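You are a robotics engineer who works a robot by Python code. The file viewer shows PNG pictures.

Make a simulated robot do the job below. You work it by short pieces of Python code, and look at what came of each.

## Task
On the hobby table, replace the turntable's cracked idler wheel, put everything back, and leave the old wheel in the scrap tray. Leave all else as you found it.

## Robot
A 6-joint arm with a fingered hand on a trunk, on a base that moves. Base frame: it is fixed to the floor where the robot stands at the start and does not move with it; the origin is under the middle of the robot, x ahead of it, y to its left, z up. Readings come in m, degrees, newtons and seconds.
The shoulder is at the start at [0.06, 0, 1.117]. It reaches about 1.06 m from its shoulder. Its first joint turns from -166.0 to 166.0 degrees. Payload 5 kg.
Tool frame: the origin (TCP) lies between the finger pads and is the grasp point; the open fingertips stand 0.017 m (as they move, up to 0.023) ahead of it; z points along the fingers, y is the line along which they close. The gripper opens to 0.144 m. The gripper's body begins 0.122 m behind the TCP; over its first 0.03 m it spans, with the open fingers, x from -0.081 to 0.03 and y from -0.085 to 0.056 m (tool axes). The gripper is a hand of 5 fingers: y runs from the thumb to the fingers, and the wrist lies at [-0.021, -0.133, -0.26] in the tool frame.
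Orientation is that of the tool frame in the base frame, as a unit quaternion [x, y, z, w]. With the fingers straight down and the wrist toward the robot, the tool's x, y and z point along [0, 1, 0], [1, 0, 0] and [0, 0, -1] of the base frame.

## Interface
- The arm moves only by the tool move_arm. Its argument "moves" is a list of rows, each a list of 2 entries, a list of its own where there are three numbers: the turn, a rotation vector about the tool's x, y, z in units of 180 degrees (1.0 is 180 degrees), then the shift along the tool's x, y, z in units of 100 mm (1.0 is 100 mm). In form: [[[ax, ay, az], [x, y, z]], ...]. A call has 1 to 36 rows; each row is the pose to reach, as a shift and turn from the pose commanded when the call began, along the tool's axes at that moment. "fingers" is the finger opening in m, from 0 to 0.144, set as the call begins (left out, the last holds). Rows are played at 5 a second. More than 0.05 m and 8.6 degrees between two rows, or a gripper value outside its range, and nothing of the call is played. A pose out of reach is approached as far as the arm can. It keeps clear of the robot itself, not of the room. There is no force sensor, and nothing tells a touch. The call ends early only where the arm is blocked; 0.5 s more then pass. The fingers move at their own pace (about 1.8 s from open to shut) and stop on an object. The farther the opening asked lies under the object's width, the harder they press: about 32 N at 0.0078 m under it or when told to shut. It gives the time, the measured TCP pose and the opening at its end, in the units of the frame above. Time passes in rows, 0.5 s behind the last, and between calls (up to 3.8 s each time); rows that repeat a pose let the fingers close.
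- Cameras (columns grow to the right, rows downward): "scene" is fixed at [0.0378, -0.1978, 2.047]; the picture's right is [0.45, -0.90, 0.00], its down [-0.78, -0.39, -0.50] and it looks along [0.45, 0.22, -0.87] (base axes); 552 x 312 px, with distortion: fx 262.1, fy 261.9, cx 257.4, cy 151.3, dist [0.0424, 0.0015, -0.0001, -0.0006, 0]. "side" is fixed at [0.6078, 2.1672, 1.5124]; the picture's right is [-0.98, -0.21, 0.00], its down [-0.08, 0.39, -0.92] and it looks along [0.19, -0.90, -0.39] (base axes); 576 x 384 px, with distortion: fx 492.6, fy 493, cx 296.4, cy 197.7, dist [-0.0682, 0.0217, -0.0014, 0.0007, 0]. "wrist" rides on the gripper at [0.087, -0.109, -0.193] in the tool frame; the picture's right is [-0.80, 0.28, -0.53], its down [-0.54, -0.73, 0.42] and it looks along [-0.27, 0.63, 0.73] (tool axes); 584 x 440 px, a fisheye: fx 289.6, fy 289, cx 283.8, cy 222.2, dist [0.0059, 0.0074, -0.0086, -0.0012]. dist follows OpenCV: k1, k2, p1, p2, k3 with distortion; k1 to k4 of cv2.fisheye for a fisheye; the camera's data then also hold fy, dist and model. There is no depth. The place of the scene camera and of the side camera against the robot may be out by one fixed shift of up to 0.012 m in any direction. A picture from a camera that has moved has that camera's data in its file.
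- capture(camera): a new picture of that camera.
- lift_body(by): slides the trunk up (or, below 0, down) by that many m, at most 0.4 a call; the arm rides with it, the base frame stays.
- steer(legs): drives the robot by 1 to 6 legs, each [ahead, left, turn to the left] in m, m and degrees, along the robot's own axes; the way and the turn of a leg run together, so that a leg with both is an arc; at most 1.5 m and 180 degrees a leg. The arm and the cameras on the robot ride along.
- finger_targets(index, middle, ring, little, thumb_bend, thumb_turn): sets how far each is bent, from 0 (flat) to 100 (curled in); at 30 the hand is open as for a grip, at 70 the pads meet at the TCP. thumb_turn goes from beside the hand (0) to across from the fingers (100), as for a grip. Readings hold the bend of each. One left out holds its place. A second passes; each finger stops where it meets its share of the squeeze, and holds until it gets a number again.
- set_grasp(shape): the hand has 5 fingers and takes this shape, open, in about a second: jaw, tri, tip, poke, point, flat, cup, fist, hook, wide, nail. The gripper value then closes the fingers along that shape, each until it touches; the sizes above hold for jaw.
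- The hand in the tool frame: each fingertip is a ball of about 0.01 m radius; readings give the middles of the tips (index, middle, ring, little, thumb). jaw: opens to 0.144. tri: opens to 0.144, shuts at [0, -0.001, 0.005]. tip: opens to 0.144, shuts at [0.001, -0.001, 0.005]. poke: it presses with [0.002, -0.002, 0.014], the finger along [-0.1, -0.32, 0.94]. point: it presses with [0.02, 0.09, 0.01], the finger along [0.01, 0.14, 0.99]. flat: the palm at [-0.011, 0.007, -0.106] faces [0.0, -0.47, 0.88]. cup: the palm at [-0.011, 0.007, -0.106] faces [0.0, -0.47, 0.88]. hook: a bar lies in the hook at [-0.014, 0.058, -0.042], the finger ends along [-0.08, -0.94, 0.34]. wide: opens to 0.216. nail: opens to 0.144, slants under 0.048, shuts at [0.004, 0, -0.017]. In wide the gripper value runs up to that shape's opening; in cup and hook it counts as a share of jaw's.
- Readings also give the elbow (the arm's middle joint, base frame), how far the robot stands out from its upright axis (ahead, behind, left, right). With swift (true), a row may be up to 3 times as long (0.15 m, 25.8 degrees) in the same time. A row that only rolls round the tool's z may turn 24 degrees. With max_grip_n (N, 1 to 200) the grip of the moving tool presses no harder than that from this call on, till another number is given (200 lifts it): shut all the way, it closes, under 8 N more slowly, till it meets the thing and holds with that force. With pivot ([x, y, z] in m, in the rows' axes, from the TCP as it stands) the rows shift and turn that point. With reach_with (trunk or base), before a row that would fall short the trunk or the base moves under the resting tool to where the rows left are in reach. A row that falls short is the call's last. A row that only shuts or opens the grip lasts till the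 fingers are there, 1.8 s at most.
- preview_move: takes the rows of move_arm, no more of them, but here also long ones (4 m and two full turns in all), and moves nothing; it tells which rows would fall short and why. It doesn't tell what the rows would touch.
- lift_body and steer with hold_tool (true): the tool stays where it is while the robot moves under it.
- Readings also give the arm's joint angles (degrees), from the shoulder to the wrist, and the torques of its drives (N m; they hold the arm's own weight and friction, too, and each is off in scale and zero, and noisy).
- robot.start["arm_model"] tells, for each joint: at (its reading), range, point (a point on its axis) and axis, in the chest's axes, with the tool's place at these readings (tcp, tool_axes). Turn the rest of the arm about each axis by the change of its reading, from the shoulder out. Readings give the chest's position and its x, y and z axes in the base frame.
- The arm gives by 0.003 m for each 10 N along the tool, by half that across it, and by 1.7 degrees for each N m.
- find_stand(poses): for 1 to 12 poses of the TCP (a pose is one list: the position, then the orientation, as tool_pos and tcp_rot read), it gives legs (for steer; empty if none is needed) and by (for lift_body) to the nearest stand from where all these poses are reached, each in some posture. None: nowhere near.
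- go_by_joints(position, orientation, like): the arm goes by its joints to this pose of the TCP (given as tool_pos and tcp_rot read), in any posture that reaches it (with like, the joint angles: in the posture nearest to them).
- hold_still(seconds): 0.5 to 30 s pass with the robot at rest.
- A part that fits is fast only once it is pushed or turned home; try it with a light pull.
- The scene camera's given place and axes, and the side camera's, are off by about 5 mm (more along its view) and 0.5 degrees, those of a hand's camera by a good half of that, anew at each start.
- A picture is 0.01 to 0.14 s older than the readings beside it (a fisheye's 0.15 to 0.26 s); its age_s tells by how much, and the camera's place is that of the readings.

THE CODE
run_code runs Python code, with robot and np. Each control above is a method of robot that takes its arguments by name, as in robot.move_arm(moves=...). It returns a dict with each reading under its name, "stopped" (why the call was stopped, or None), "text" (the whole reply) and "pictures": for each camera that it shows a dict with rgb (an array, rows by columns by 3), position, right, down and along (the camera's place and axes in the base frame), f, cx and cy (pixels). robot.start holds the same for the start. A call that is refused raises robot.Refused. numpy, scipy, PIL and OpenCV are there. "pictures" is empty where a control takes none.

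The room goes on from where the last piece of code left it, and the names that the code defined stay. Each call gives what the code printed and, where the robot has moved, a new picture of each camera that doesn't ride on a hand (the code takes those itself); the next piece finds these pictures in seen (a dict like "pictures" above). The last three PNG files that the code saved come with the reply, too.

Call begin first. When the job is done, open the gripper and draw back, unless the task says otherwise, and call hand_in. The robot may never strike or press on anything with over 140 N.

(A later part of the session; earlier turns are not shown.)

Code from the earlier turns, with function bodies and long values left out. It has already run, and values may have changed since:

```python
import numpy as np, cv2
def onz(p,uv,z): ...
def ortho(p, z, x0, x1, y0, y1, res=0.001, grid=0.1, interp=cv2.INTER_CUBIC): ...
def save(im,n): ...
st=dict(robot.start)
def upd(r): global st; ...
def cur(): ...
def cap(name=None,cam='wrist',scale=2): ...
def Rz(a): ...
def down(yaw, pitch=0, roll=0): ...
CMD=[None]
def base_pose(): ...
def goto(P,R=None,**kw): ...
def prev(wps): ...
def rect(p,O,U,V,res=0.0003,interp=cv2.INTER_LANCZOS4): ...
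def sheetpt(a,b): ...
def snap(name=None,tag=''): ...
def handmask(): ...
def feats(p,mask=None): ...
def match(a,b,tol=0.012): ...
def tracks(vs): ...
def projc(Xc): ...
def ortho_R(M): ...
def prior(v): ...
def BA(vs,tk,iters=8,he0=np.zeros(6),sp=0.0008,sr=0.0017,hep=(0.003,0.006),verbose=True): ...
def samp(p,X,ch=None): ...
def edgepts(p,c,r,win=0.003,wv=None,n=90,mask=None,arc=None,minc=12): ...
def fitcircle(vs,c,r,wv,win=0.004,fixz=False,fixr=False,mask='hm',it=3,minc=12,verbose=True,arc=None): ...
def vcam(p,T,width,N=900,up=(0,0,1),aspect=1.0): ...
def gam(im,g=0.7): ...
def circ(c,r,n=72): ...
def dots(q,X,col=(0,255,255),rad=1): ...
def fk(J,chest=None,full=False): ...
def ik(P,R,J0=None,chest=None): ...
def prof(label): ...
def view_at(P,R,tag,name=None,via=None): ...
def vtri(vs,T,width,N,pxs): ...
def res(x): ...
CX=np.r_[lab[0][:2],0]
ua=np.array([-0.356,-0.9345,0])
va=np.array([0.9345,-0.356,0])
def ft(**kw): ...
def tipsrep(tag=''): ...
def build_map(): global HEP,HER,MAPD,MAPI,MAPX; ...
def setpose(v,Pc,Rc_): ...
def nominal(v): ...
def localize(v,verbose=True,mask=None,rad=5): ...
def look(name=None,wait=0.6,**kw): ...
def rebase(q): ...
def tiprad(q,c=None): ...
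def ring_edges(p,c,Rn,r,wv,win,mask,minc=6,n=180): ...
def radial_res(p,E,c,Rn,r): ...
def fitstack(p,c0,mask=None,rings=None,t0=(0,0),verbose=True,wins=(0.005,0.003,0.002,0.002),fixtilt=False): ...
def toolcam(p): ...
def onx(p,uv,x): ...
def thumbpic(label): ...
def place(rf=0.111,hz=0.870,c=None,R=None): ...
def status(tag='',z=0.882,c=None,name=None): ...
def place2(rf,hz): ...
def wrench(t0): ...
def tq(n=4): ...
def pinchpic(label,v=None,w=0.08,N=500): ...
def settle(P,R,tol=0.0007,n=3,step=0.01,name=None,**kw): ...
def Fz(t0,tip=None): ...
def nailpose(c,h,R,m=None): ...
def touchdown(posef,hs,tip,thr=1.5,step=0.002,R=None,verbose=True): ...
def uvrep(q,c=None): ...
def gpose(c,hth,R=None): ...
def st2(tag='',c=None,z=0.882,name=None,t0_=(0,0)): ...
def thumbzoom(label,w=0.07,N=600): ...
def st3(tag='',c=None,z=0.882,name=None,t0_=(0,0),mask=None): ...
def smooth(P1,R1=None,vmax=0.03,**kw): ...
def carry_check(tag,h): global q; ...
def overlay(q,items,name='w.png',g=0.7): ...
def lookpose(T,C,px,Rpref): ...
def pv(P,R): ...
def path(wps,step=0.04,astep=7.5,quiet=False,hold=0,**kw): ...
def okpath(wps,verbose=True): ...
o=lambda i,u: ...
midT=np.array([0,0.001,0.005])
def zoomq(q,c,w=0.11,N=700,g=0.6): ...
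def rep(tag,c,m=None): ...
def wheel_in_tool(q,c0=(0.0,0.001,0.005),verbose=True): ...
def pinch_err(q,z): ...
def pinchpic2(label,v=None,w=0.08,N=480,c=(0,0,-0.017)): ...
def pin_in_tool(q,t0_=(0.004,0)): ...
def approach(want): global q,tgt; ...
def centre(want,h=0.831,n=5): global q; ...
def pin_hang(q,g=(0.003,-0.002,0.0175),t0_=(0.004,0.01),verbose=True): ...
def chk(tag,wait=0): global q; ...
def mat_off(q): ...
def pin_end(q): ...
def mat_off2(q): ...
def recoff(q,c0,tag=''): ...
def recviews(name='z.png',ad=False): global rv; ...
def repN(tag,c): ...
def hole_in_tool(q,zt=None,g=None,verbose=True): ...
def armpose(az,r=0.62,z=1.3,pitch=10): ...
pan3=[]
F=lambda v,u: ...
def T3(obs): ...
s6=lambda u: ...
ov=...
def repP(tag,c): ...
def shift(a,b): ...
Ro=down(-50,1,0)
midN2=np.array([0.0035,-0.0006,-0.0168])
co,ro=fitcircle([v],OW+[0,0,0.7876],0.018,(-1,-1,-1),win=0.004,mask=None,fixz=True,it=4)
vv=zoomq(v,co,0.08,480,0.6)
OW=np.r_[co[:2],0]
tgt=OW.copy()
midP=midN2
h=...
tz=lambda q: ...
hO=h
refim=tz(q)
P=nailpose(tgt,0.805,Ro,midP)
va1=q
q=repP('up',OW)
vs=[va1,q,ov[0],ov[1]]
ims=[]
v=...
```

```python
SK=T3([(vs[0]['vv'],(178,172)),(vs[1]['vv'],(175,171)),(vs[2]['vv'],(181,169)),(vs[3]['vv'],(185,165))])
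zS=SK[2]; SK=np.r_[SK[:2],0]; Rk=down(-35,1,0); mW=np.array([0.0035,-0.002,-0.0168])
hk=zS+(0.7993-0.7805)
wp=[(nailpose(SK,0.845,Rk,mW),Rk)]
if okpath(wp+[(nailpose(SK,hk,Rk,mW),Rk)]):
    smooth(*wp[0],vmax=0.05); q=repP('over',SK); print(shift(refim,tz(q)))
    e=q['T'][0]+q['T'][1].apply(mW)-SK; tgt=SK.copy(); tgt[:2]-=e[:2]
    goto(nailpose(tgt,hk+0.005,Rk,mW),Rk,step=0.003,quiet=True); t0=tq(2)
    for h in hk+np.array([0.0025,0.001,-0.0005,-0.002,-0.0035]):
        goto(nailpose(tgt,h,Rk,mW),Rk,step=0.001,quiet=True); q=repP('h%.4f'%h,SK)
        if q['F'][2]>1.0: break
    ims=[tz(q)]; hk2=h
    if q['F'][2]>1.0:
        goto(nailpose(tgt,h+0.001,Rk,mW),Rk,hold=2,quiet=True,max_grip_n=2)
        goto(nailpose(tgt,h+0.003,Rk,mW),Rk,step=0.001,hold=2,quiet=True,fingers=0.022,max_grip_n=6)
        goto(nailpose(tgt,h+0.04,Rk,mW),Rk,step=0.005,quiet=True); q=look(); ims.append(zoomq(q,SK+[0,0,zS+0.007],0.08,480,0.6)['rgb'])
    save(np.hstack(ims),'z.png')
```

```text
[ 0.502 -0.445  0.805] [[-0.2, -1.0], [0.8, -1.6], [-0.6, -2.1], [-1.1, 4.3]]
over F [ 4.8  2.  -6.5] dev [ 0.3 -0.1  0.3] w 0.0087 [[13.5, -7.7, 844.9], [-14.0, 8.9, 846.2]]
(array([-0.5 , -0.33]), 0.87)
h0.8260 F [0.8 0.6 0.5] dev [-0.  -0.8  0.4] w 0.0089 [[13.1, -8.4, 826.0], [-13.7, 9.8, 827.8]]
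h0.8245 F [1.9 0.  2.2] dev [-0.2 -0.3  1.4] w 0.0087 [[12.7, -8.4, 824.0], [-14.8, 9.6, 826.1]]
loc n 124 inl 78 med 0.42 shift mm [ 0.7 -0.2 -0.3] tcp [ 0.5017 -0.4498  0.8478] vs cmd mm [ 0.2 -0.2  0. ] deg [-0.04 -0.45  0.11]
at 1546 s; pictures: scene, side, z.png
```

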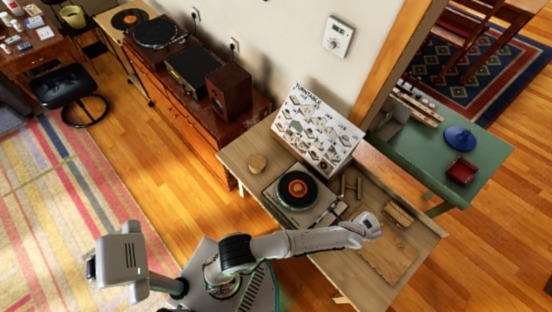

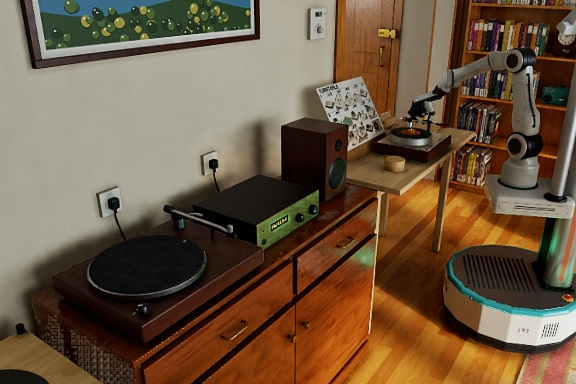

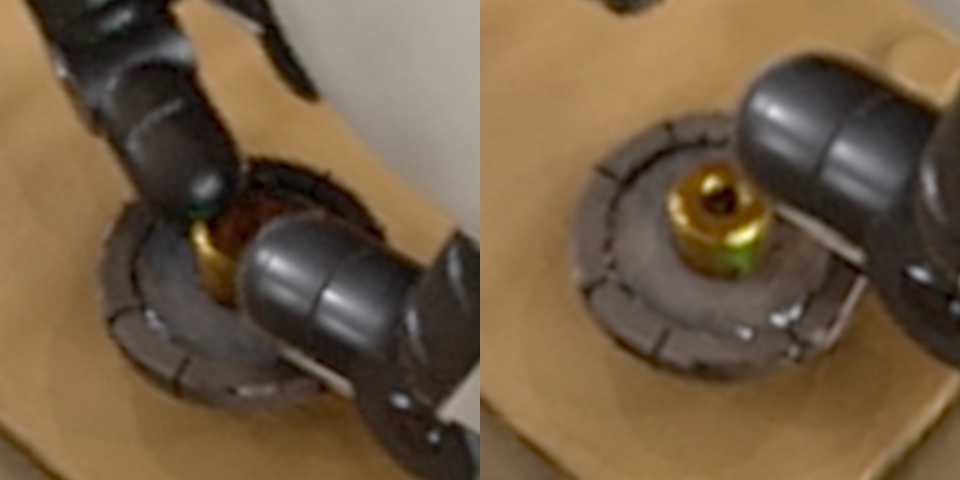

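```python
goto(nailpose(SK,0.885,Rk,mW),Rk,step=0.01,quiet=True)
upd(robot.set_grasp(shape='tri')); Rk=down(-35,0.3,0)
goto(nailpose(SK,0.86,Rk,midT),Rk,step=0.01,hold=4,quiet=True,fingers=0.062,max_grip_n=5)
q=settle(nailpose(SK,0.838,Rk,midT),Rk,tol=0.0008,step=0.01,n=2)
co,ro=fitcircle([q],SK+[0,0,0.8135],0.018,(-1,-1,-1),win=0.004,mask=None,fixz=True,it=4)
e=q['T'][0]+q['T'][1].apply(midT)-SK; tgt=np.r_[co[:2]-e[:2],0]; OW=np.r_[co[:2],0]
goto(nailpose(tgt,0.82,Rk,midT),Rk,step=0.005,quiet=True); t0=tq(2)
goto(nailpose(tgt,0.811,Rk,midT),Rk,step=0.003,quiet=True); q=rep('down',OW)
tz=lambda q: zoomq(q,q['T'][0]+q['T'][1].apply([0,0.001,0.003]),0.1,480,0.6)['rgb']
ims=[tz(q)]
goto(nailpose(tgt,0.811,Rk,midT),Rk,hold=8,quiet=True,fingers=0.03,max_grip_n=5); q=rep('5N',OW)
goto(nailpose(tgt,0.811,Rk,midT),Rk,hold=3,quiet=True,max_grip_n=10); q=rep('10N',OW); ims.append(tz(q))
goto(nailpose(tgt,0.816,Rk,midT),Rk,step=0.002,quiet=True); q=rep('lift',OW); wheel_in_tool(q,(0,0.001,0.002))
P=nailpose(tgt,0.816,Rk,midT)
for k in range(2):
    path([(P+d,Rk) for d in ([0.004,0,0],[-0.004,0,0],[0,0.004,0],[0,-0.004,0],[0,0,0.008],[0,0,0])]*3,step=0.04,quiet=True)
    upd(robot.hold_still(seconds=8)); q=rep('round',OW); wheel_in_tool(q,(0,0.001,0.002))
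ims.append(tz(q)); save(np.hstack(ims),'z.png')
```

```text
settle err mm [ 0.6 -0.2  0.2] deg [-0.17 -0.26  0.1 ]
c [ 0.5013 -0.4456  0.8135] r 0.0179 n [90] mad mm 0.35
down F [ 0.2  0.4 -0. ] dev [-0.6  0.8  0. ] w 0.0627 [[38.0, -12.1, 811.4], [24.4, -32.9, 810.6], [-35.9, 24.6, 811.4]]
5N F [0.3 0.5 0.4] dev [ 0.5 -0.2  0.5] w 0.0429 [[31.6, -5.9, 811.7], [17.5, -27.7, 811.9], [-28.6, 19.6, 811.7]]
10N F [1.3 0.7 1. ] dev [ 0.6 -0.3  0.8] w 0.0398 [[30.1, -6.6, 812.0], [17.9, -27.7, 811.4], [-27.6, 20.0, 812.7]]
lift F [-0.1  0.1 -0.1] dev [ 1.  -0.3 -0.5] w 0.0398 [[30.6, -6.6, 815.7], [18.3, -27.7, 815.1], [-27.1, 20.0, 816.5]]
   wheel (z fixed) in tool mm [ 0.05 -0.98  1.98] r 17.89 | (r fixed) [-2.33  1.98  7.4 ] | world [ 0.5001 -0.4446  0.8185]
round F [-0.3  0.   0.2] dev [ 0.2  0.4 -0.5] w 0.0415 [[29.7, -5.9, 815.7], [16.5, -27.1, 815.7], [-28.0, 19.9, 816.4]]
   wheel (z fixed) in tool mm [-0.1  -0.94  1.98] r 18.06 | (r fixed) [-1.73  1.07  5.71] | world [ 0.4992 -0.444   0.8185]
round F [ 0.1  0.3 -0.3] dev [ 0.5 -0.6  0. ] w 0.041 [[30.3, -6.5, 815.0], [15.9, -28.0, 816.6], [-27.7, 18.9, 817.0]]
   wheel (z fixed) in tool mm [-0.27 -1.2   1.98] r 17.96 | (r fixed) [-2.37  1.39  6.75] | world [ 0.4993 -0.445   0.819 ]
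at 1589 s; pictures: scene, side, z.png
```

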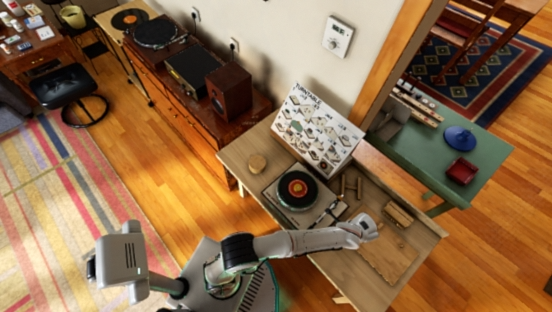

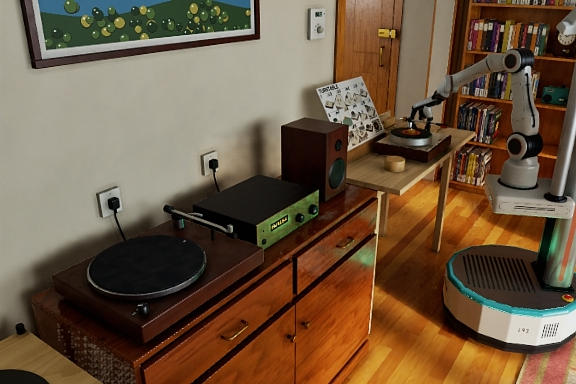

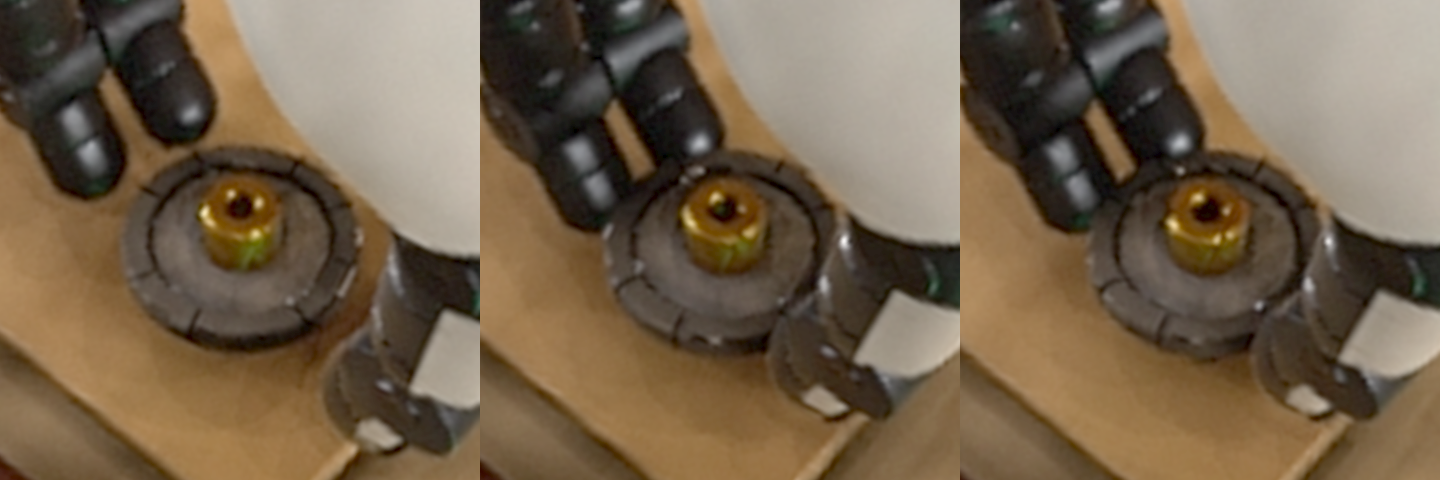

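```python
for z in (0.45,0.6,0.75): print(z,onz(pan3[1],np.array([790,805])/2.2,z).round(2),onz(pan3[1],np.array([768,890])/2.2,z).round(2),onz(pan3[1],np.array([900,790])/2.2,z).round(2))
print('stool',T3([(pan3[1],(850/2.2,776/2.2)),(pan3[2],(705/2.2,522/2.2))]))
Rc_=down(-25,0.3,0)
wp=[(nailpose(tgt,0.99,Rk,midT),Rk),(np.array([0.52,-0.25,1.02]),Rc_)]
if okpath(wp): path(wp,step=0.015,astep=4,hold=1)
q=look(); wheel_in_tool(q,(0,0.001,0.002)); overlay(q,[])
print(st['stands out'],st['robot x, y, heading'])
```

```text
0.45 [-1.11 -0.8   0.45] [-1.   -0.59  0.45] [-1.65 -0.86  0.45]
0.6 [-0.93 -0.76  0.6 ] [-0.84 -0.58  0.6 ] [-1.39 -0.8   0.6 ]
0.75 [-0.75 -0.71  0.75] [-0.67 -0.57  0.75] [-1.13 -0.75  0.75]
[-1.273 -0.865  0.51 ] [[-3.0, 0.3], [2.6, -1.2]]
stool [-1.2728 -0.865   0.5097]
t 1595 pos [ 0.5172 -0.2486  1.0206] err mm [-2.8  1.4  0.6] deg [ 0.3  -0.43  0.09] w 0.0405 J [32.8, -13.3, 0.0, 104.2, -9.6, 59.7, -26.3]
loc n 767 inl 574 med 0.42 shift mm [-0.5 -0.2 -0.8] tcp [ 0.5173 -0.2496  1.0198] vs cmd mm [-2.7  0.4 -0.2] deg [ 0.25 -0.4   0.22]
   wheel (z fixed) in tool mm [-0.03 -1.13  1.98] r 18.05 | (r fixed) [-1.64  0.87  5.66] | world [ 0.5163 -0.2491  1.0178]
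[0.593, 0.319, 0.319, 0.344] [0.0031, 0.0023, -0.2]
at 1595 s; pictures: scene, side, w.png
```

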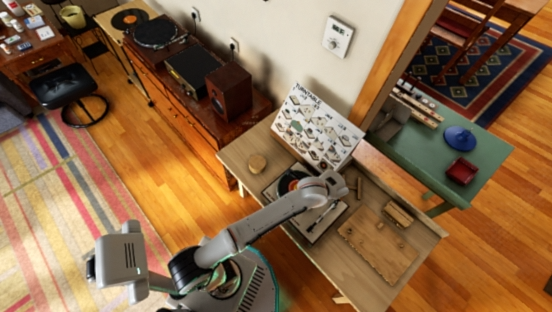

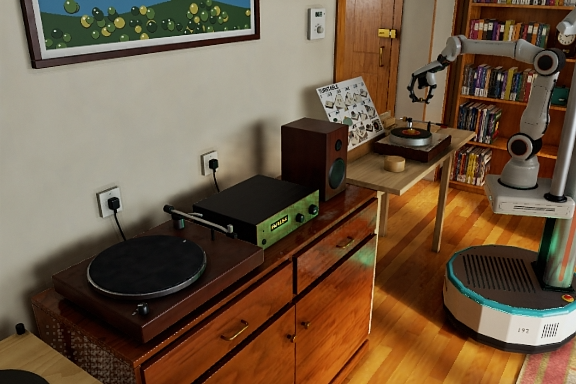

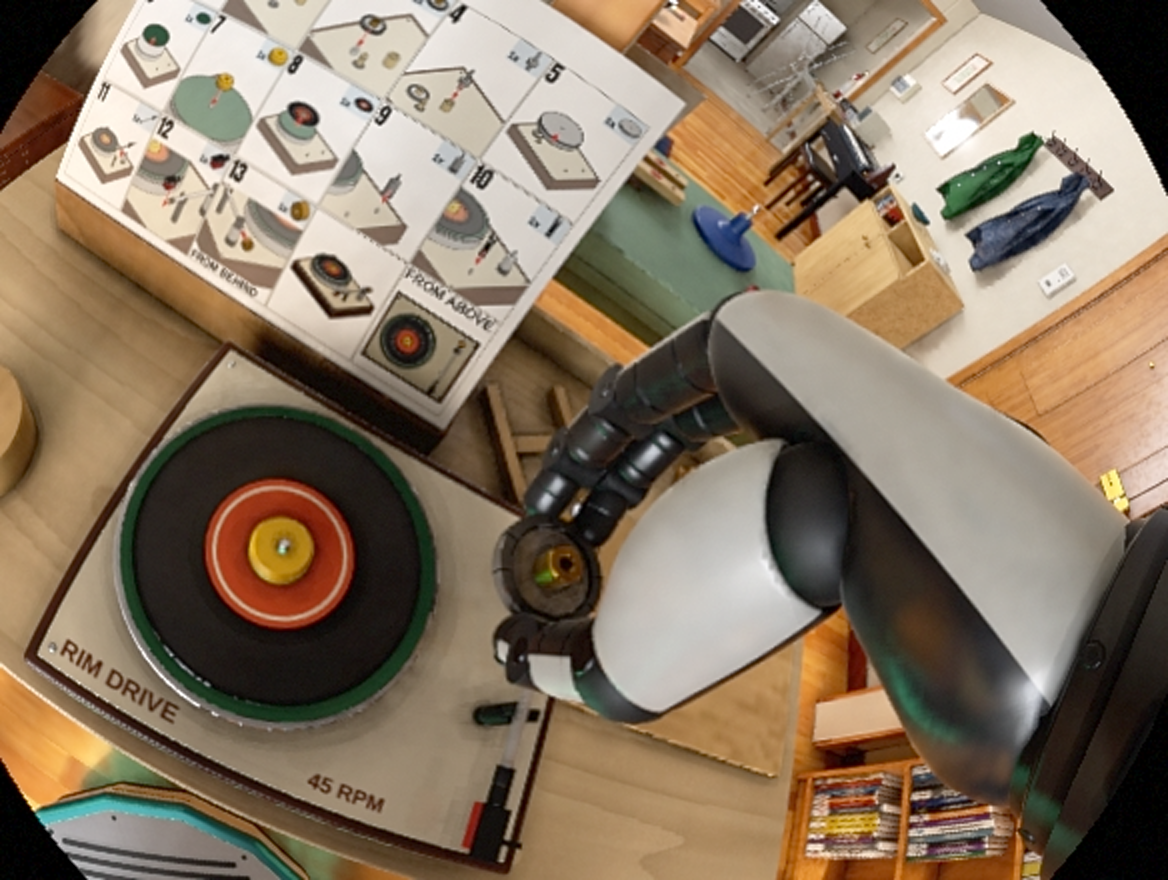

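```python
def drive(pts):
    x,y,h=st['robot x, y, heading']; legs=[]
    for X_,Y_,H_ in pts:
        d=Rz(h).inv().apply([X_-x,Y_-y,0]); legs.append([float(d[0]),float(d[1]),float(H_-h)]); x,y,h=X_,Y_,H_
    r=upd(robot.steer(legs=legs)); CMD[0]=None; print(np.round(legs,3).tolist(),r['stopped'],st['robot x, y, heading'],'t',st['time_s'],'w',st['width']); return r
r=drive([(-0.10,0.03,-0.2),(-0.36,-0.80,-0.2)])
print(r['text'][:200]); 
upd(robot.hold_still(seconds=0.5)); v=cap(); v['tcp']=cur(); v['tips']=np.array(st['fingertips']); q=nominal(v); wheel_in_tool(q,(0,0.001,0.002)); overlay(q,[])
```

```text
[[-0.103, 0.027, 0.0], [-0.257, -0.831, 0.0]] None [-0.3663, -0.8011, -1.1] t 1600.6 w 0.04
time_s: 1600.6
tool_pos: [0.147, -1.0607, 1.0196]
tcp_rot: [0.847, 0.532, 0.005, 0.005]
width: 0.04
shape: tri
bend: [59.0, 59.0, 100.0, 100.0, 58.0, 100.0]
fingertips: [[0.0119, 0.0299, 0.0057], [-0.
   wheel (z fixed) in tool mm [-0.13 -1.18  1.97] r 18.00 | (r fixed) [-1.9   1.05  6.01] | world [ 0.1454 -1.0597  1.0179]
at 1601 s; pictures: scene, side, w.png
```

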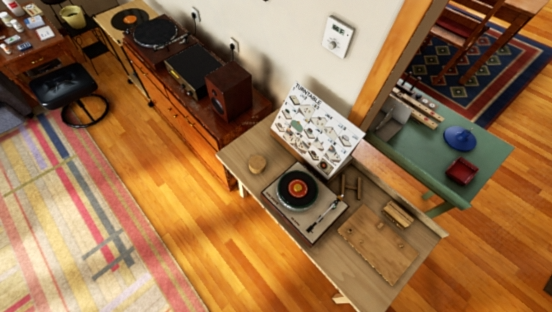

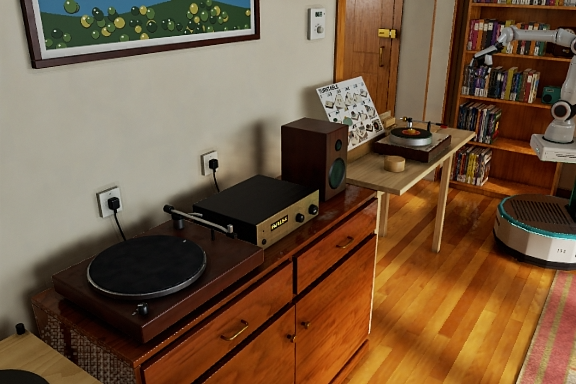

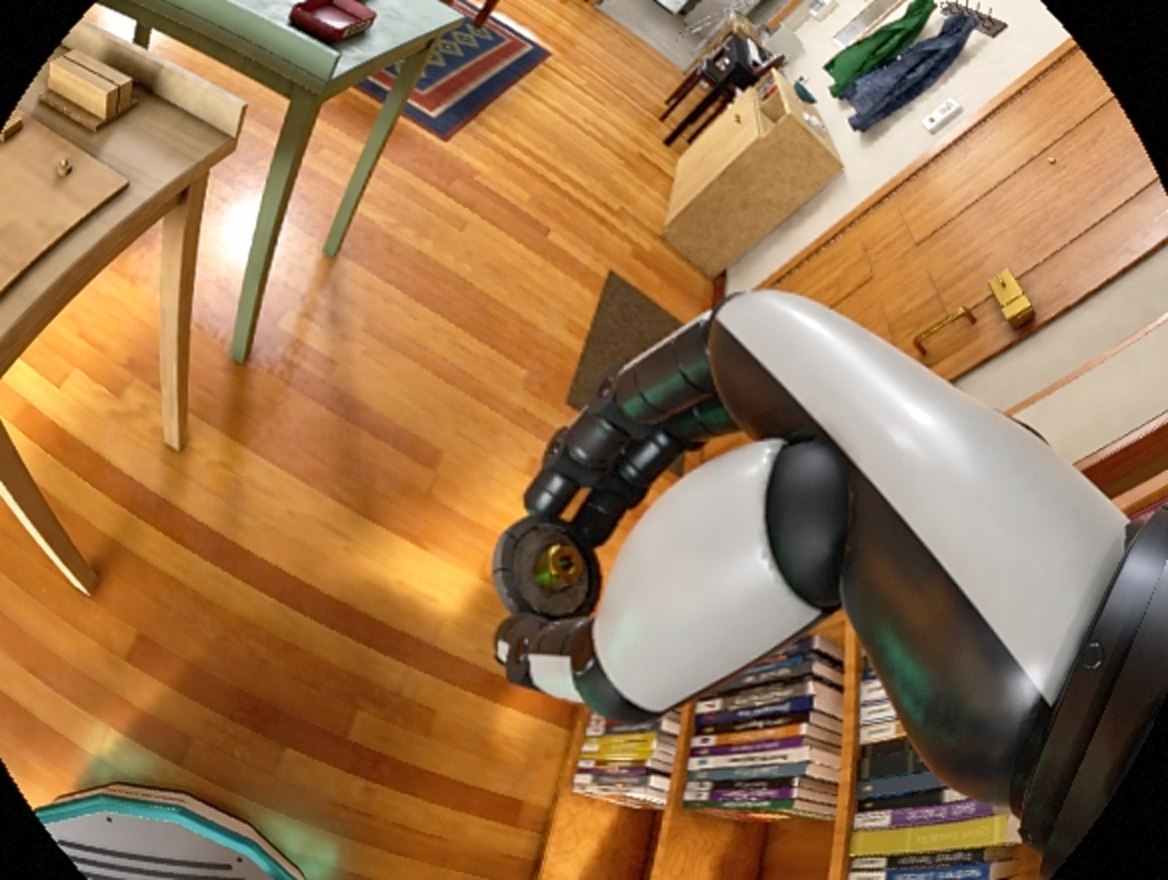

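```python
for n,u in [('green far',(330,258)),('green near',(239,363)),('hobby rear',(176,451)),('hobby front',(91,596)),('mat',(611,271)),('mat2',(567,402))]:
    X=onz(q,np.array(u)/2,0); print(n,X[:2].round(3),'u %.2f v %.2f'%((X-CX)@ua,(X-CX)@va))
r=drive([(-0.15,-1.05,0),(0.60,-1.33,0)])
def wlook(name='w.png'):
    upd(robot.hold_still(seconds=0.6)); v=cap(); v['tcp']=cur(); v['tips']=np.array(st['fingertips']); q=nominal(v); q['tips']=v['tips']
    if name: overlay(q,[],name)
    return q
q=wlook(); wheel_in_tool(q,(0,0.001,0.002))
```

```text
green far [ 1.296 -1.06 ] u 0.58 v 1.02
green near [ 0.882 -0.888] u 0.57 v 0.57
hobby rear [ 0.628 -0.789] u 0.57 v 0.30
hobby front [ 0.291 -0.66 ] u 0.57 v -0.06
mat [ 1.692 -2.117] u 1.43 v 1.77
mat2 [ 1.001 -1.829] u 1.41 v 1.02
[[0.221, -0.245, 1.1], [0.75, -0.28, 0.0]] None [0.6013, -1.3308, 0.7] t 1607.2 w 0.04
   wheel (z fixed) in tool mm [-0.04 -1.26  1.97] r 18.08 | (r fixed) [-1.47  0.48  5.19] | world [ 1.1192 -1.5727  1.0173]
at 1608 s; pictures: scene, side, w.png
```

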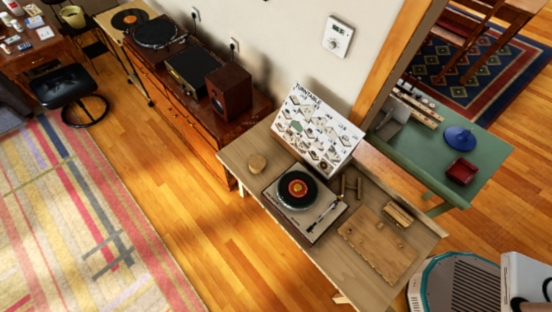

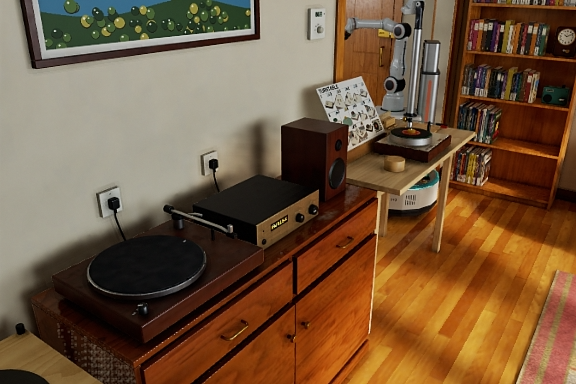

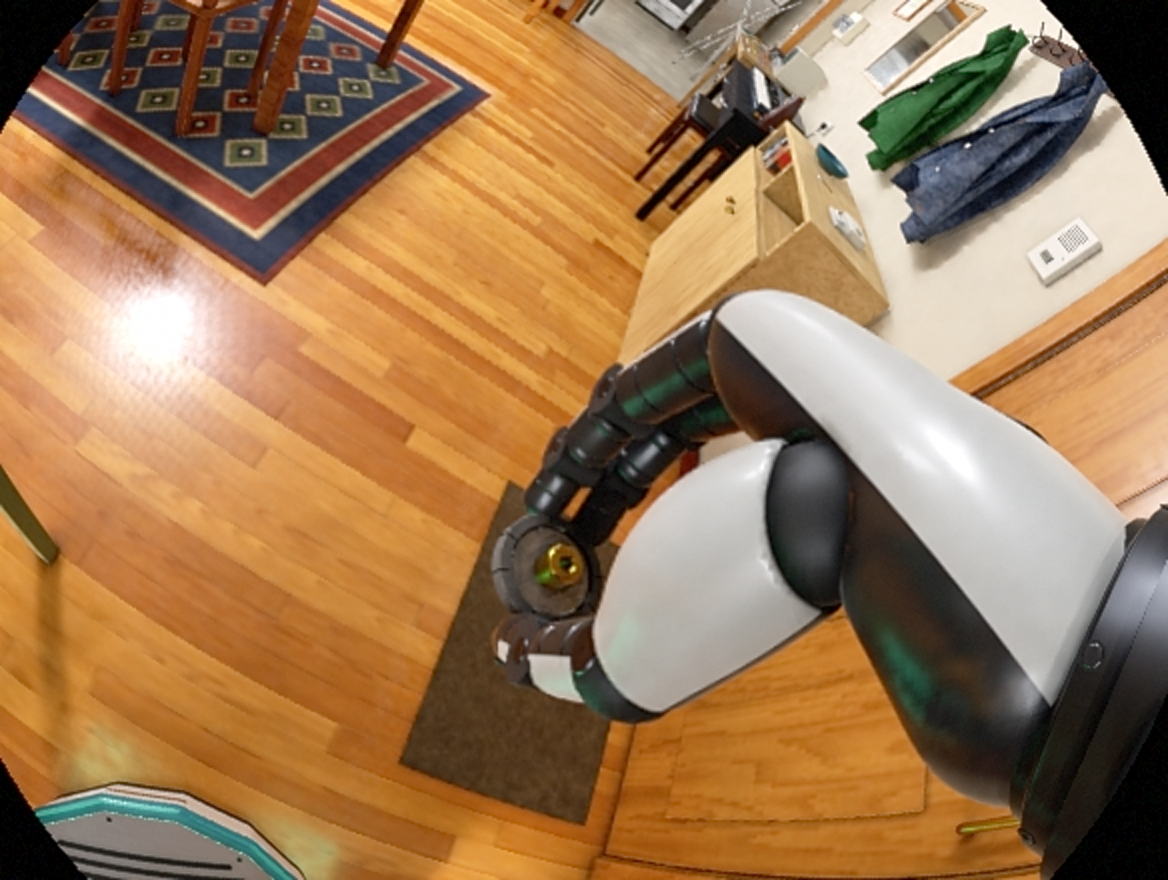

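```python
r=drive([(0.60,-1.33,50)])
TR=np.array([1.0635,-0.8744,0]); tv=[]
for P,R in [(np.array([1.08,-0.99,1.0]),down(35,0.3,0)),(np.array([0.93,-0.86,1.03]),down(85,0.3,0))]:
    if not okpath([(P,R)]): continue
    path([(P,R)],step=0.02,astep=5,hold=1); v=wlook('w%d.png'%len(tv)); tv.append(v); wheel_in_tool(v,(0,0.001,0.002))
```

```text
[[-0.001, 0.001, 49.3]] None [0.6029, -1.3267, 49.9] t 1610.4 w 0.0401
t 1613 pos [ 1.0795 -0.9909  0.9995] err mm [-0.5 -0.9 -0.5] deg [-0.23 -0.11 -0.28] w 0.0401 J [19.4, -9.1, 0.0, 103.6, -11.8, 56.4, -20.6]
   wheel (z fixed) in tool mm [ 0.19 -0.77  1.99] r 18.08 | (r fixed) [-1.37  1.17  5.55] | world [ 1.0786 -0.9906  0.999 ]
t 1616 pos [ 0.929  -0.8588  1.0322] err mm [-1.   1.2  2.2] deg [ 0.04 -0.1  -0.04] w 0.0401 J [5.9, -5.4, 0.0, 95.6, 6.0, 73.7, -68.3]
   wheel (z fixed) in tool mm [-0.17 -0.51  1.99] r 18.03 | (r fixed) [-1.85  1.56  5.79] | world [ 0.93   -0.8598  1.0307]
at 1617 s; pictures: scene, side, w0.png, w1.png
```

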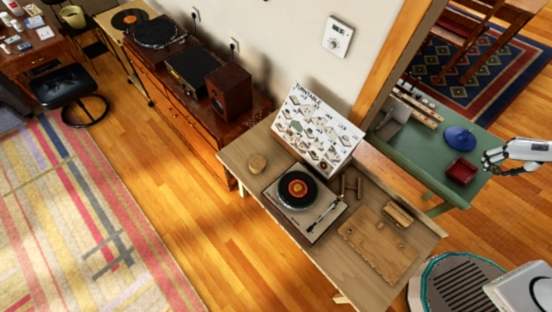

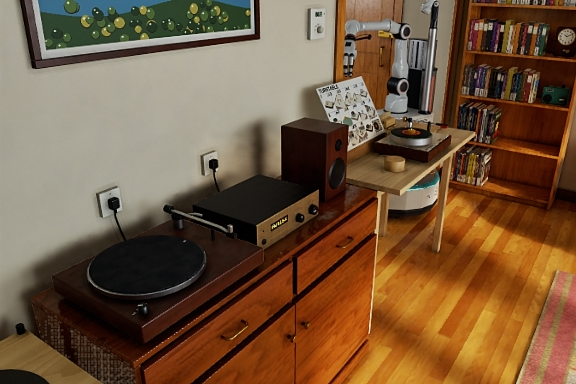

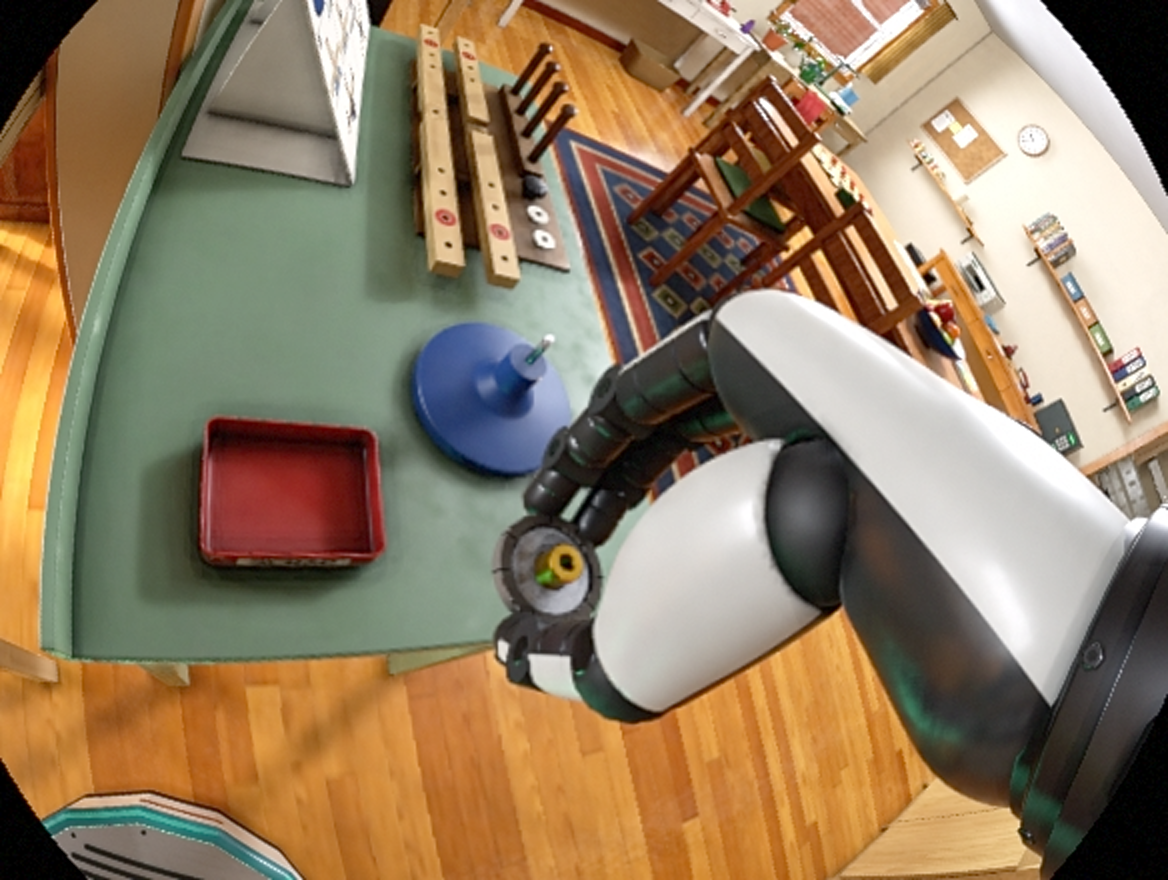

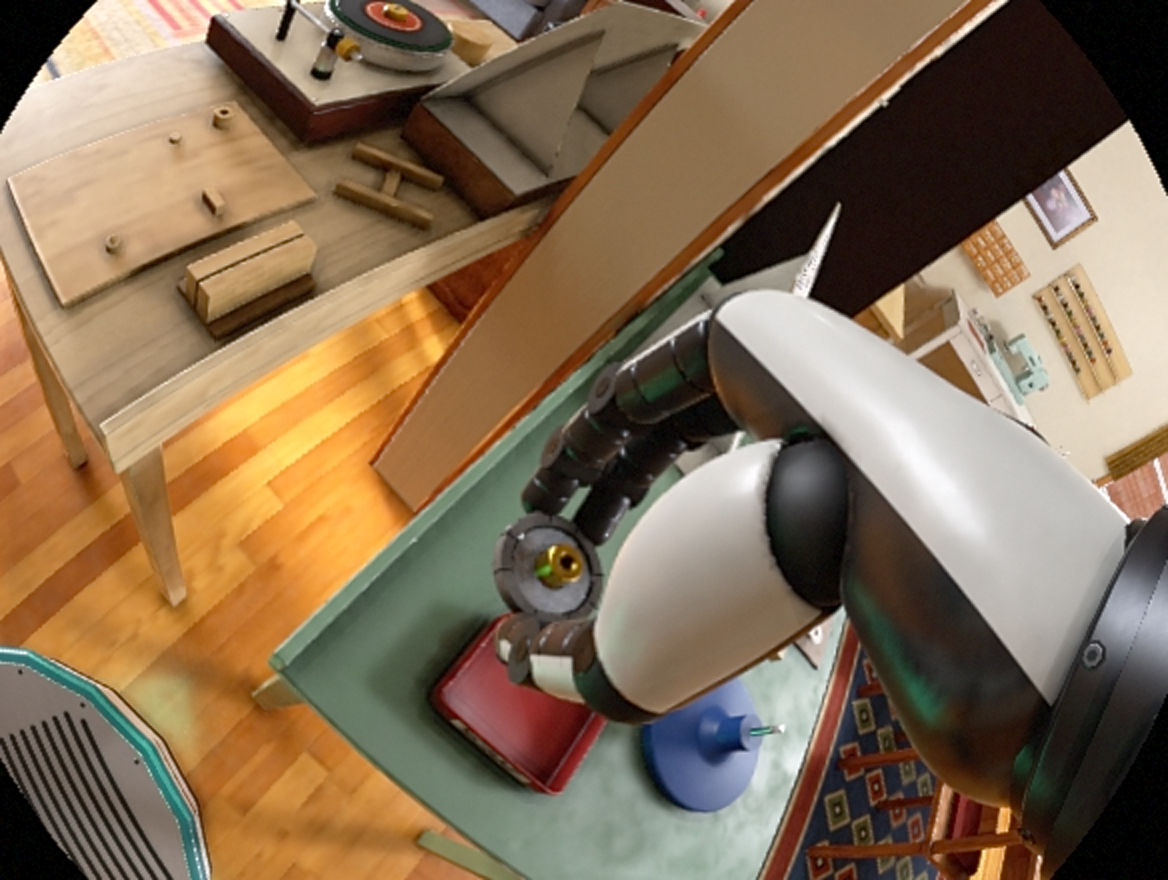

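```python
wp=[(np.array([1.06,-1.0,1.0]),down(50,0.3,0)),(np.array([1.10,-1.13,0.92]),down(40,0.3,0))]
if okpath(wp):
    path(wp,step=0.02,astep=5,hold=1); v=wlook('w0.png'); tv.append(v); wheel_in_tool(v,(0,0.001,0.002))
    save(zoomq(v,TR+[0,0,0.785],0.2,900,0.7)['rgb'],'z.png')
```

```text
t 1621 pos [ 1.1006 -1.1303  0.9226] err mm [ 0.6 -0.3  2.6] deg [ 0.33 -0.01 -0.16] w 0.0421 J [42.2, -11.4, 0.0, 116.8, 13.6, 52.8, -60.7]
   wheel (z fixed) in tool mm [-0.05 -0.61  1.99] r 18.05 | (r fixed) [-1.72  1.48  5.8 ] | world [ 1.0996 -1.1306  0.9209]
at 1621 s; pictures: scene, side, w0.png, z.png
```

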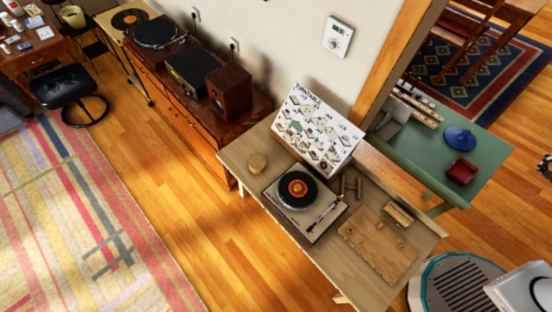

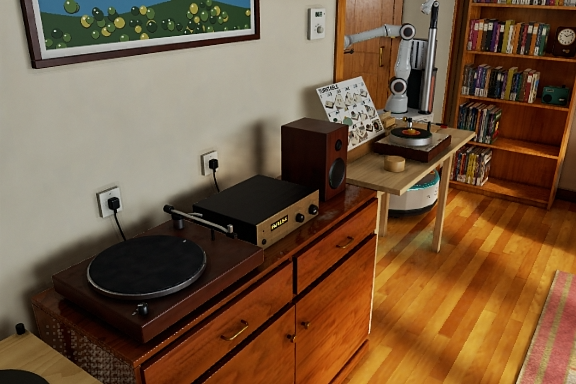

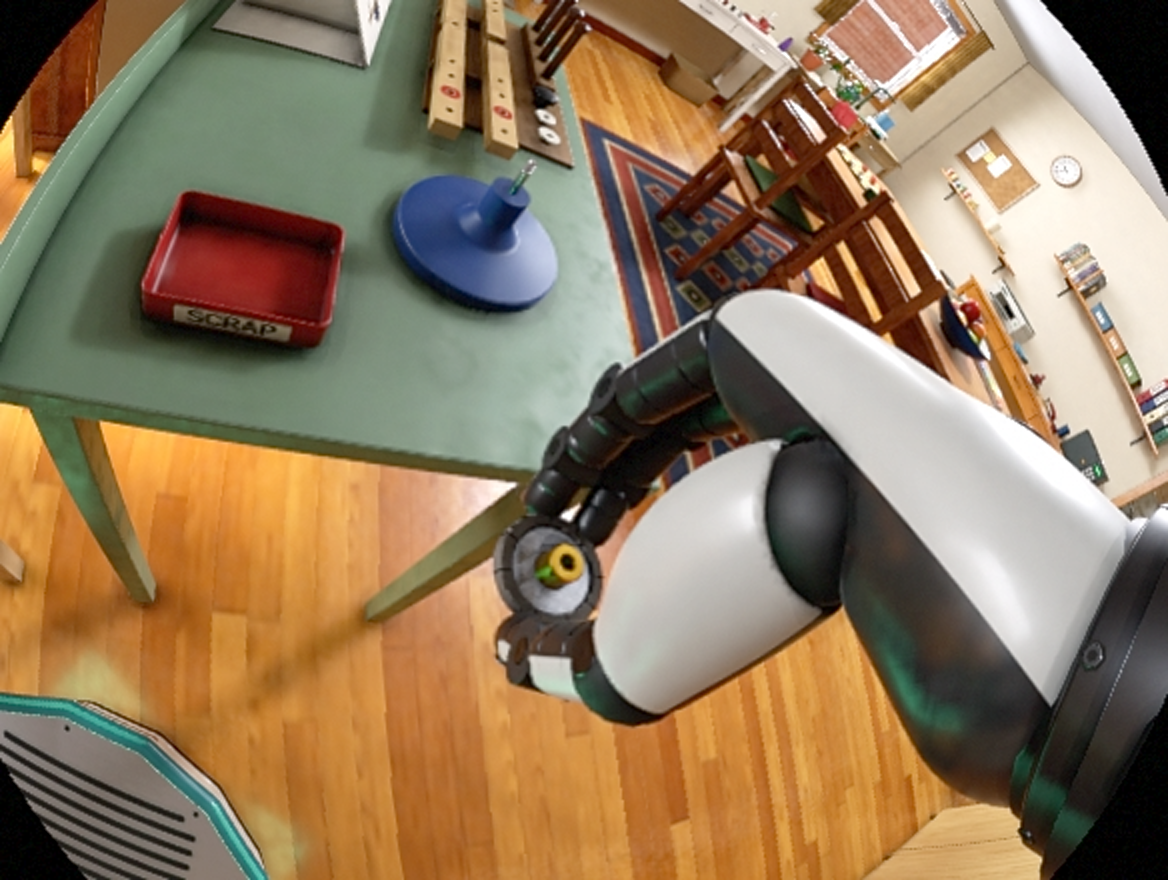

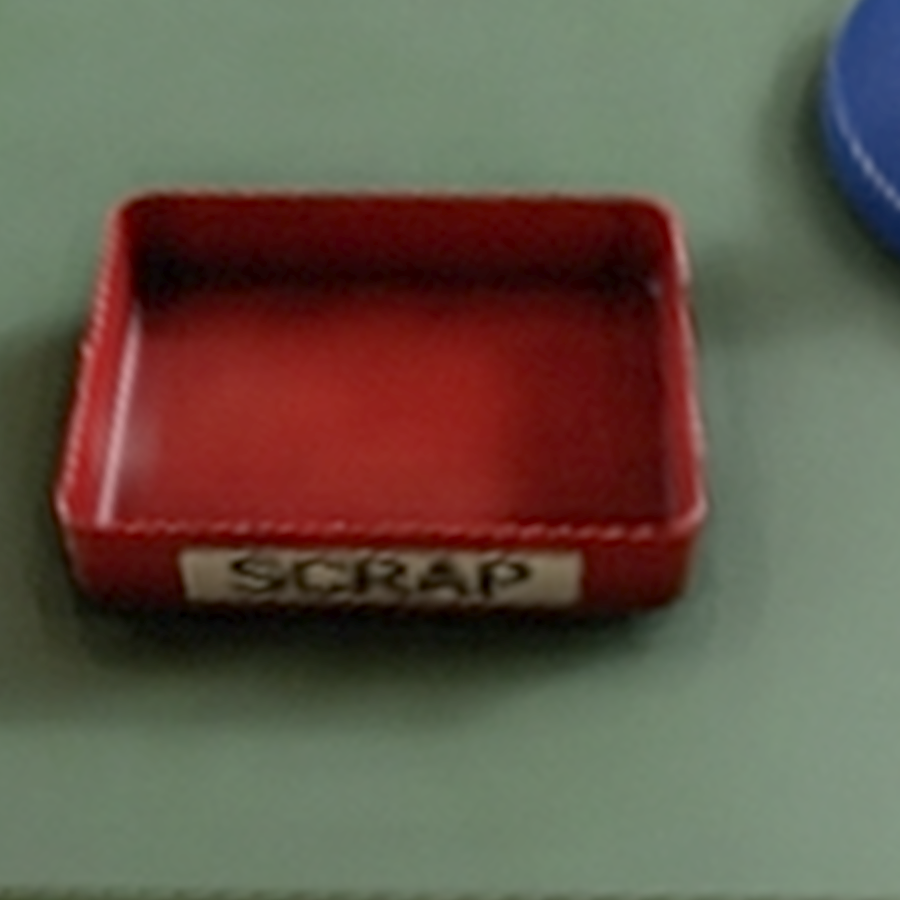

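```python
h2=lambda u:(u[0]/2-0.25,u[1]/2-0.25)
TC=np.array([T3([(tv[0],h2(a)),(tv[2],h2(b))]) for a,b in [((205,416),(182,188)),((378,428),(347,226)),((387,558),(332,326)),((197,558),(138,293))]])
print('centre',TC.mean(0),'sides',[np.linalg.norm(TC[i]-TC[(i+1)%4]).round(3) for i in range(4)],'long axis az',np.degrees(np.arctan2(*((TC[1]+TC[2]-TC[0]-TC[3])[[1,0]]))))
zr=TC[:,2].mean()
save(gam(np.hstack([ortho(v,zr,0.96,1.16,-0.97,-0.77,0.0004,grid=0.05) for v in tv])),'z.png')
for yaw in (-20,0,20,70): print(yaw,okpath([(np.r_[TC.mean(0)[:2],0.92],down(yaw,0.3,0)),(np.r_[TC.mean(0)[:2],0.785],down(yaw,0.3,0))]))
```

```text
[ 1.011 -0.795  0.812] [[0.2, -0.1], [-0.2, 0.1]]
[ 1.133 -0.843  0.812] [[-0.2, 0.1], [0.2, -0.1]]
[ 1.092 -0.937  0.818] [[0.9, -0.4], [-1.0, 0.3]]
[ 0.973 -0.887  0.811] [[0.9, -0.5], [-1.0, 0.3]]
centre [ 1.0524 -0.8654  0.8129] sides [np.float64(0.131), np.float64(0.102), np.float64(0.13), np.float64(0.1)] long axis az -22.21290366407912
-20 True
0 True
20 True
70 True
at 1621 s; pictures: scene, side, z.png
```

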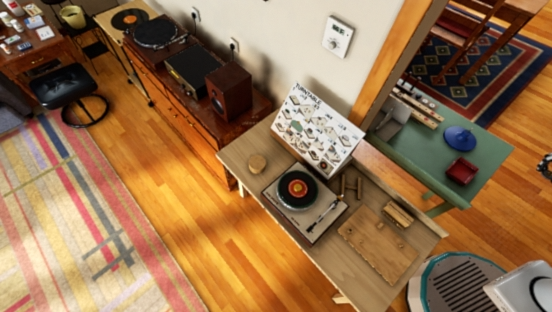

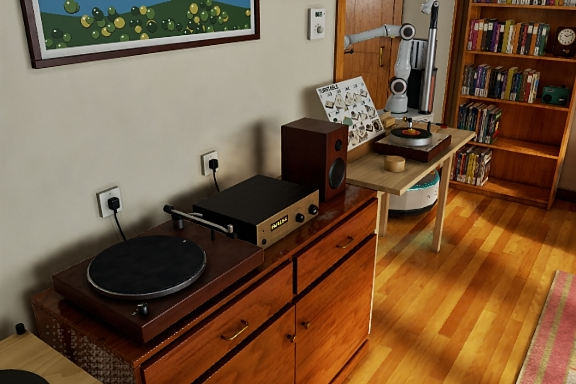

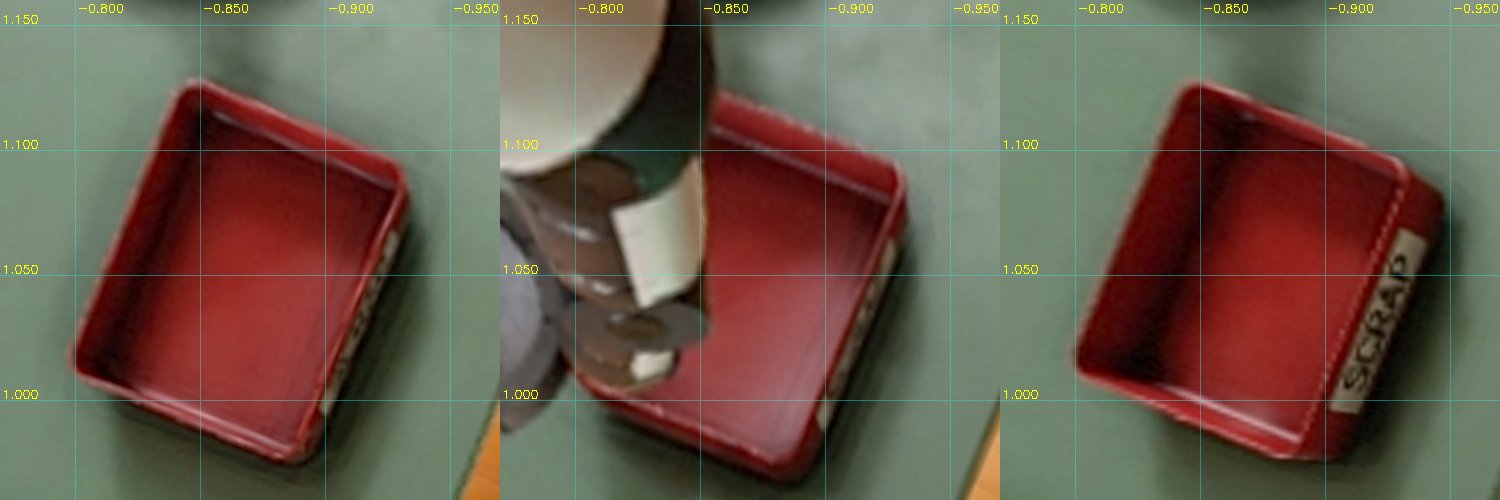

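```python
TRc=np.r_[TC.mean(0)[:2],0]; Ry=down(-22,0.3,0); tgt=TRc+0.003*va
wp=[(np.array([1.09,-0.98,0.95]),down(10,0.3,0)),(nailpose(tgt,0.93,Ry,midT),Ry),(nailpose(tgt,0.85,Ry,midT),Ry)]
if okpath(wp):
    path(wp,step=0.02,astep=5,hold=1)
    def traypic(q,N=480):
        vv=zoomq(q,TRc+[0,0,0.805],0.2,N,0.6); dots(vv,np.vstack([np.linspace(TC[i],TC[(i+1)%4],8) for i in range(4)]),(0,255,255)); return vv['rgb']
    q=wlook(None); e=q['T'][0]+q['T'][1].apply(midT)-tgt; print(e); tgt2=tgt.copy(); tgt2[:2]-=e[:2]; ims=[traypic(q)]
    goto(nailpose(tgt2,0.83,Ry,midT),Ry,step=0.005,quiet=True); t0=tq(2)
    for h in (0.82,0.812,0.805):
        goto(nailpose(tgt2,h,Ry,midT),Ry,step=0.003,quiet=True); tq(2); F=Fz(t0,midT); q=wlook(None); print(h,F,st['width'],((q['T'][0]-base_pose()[0])*1000).round(1)); 
        if F[2]>1.2: break
    ims.append(traypic(q)); save(np.hstack(ims),'z.png'); overlay(q,[])
```

```text
t 1626 pos [ 1.0553 -0.8646  0.8541] err mm [ 1.   1.5 -0.9] deg [ 0.05 -0.04 -0.02] w 0.0412 J [-7.9, 15.8, 0.0, 95.5, -62.8, 79.2, 73.1]
[0.001  0.0014 0.8498]
0.82 [ 0.3 -0.7 -0.3] 0.0411 [1.7 1.3 0.4]
0.812 [ 0.5 -0.8 -0.3] 0.0411 [1.6 0.5 1.2]
0.805 [ 0.7 -1.2 -0.5] 0.0411 [ 0.6 -0.4 -0. ]
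at 1637 s; pictures: scene, side, z.png, w.png
```

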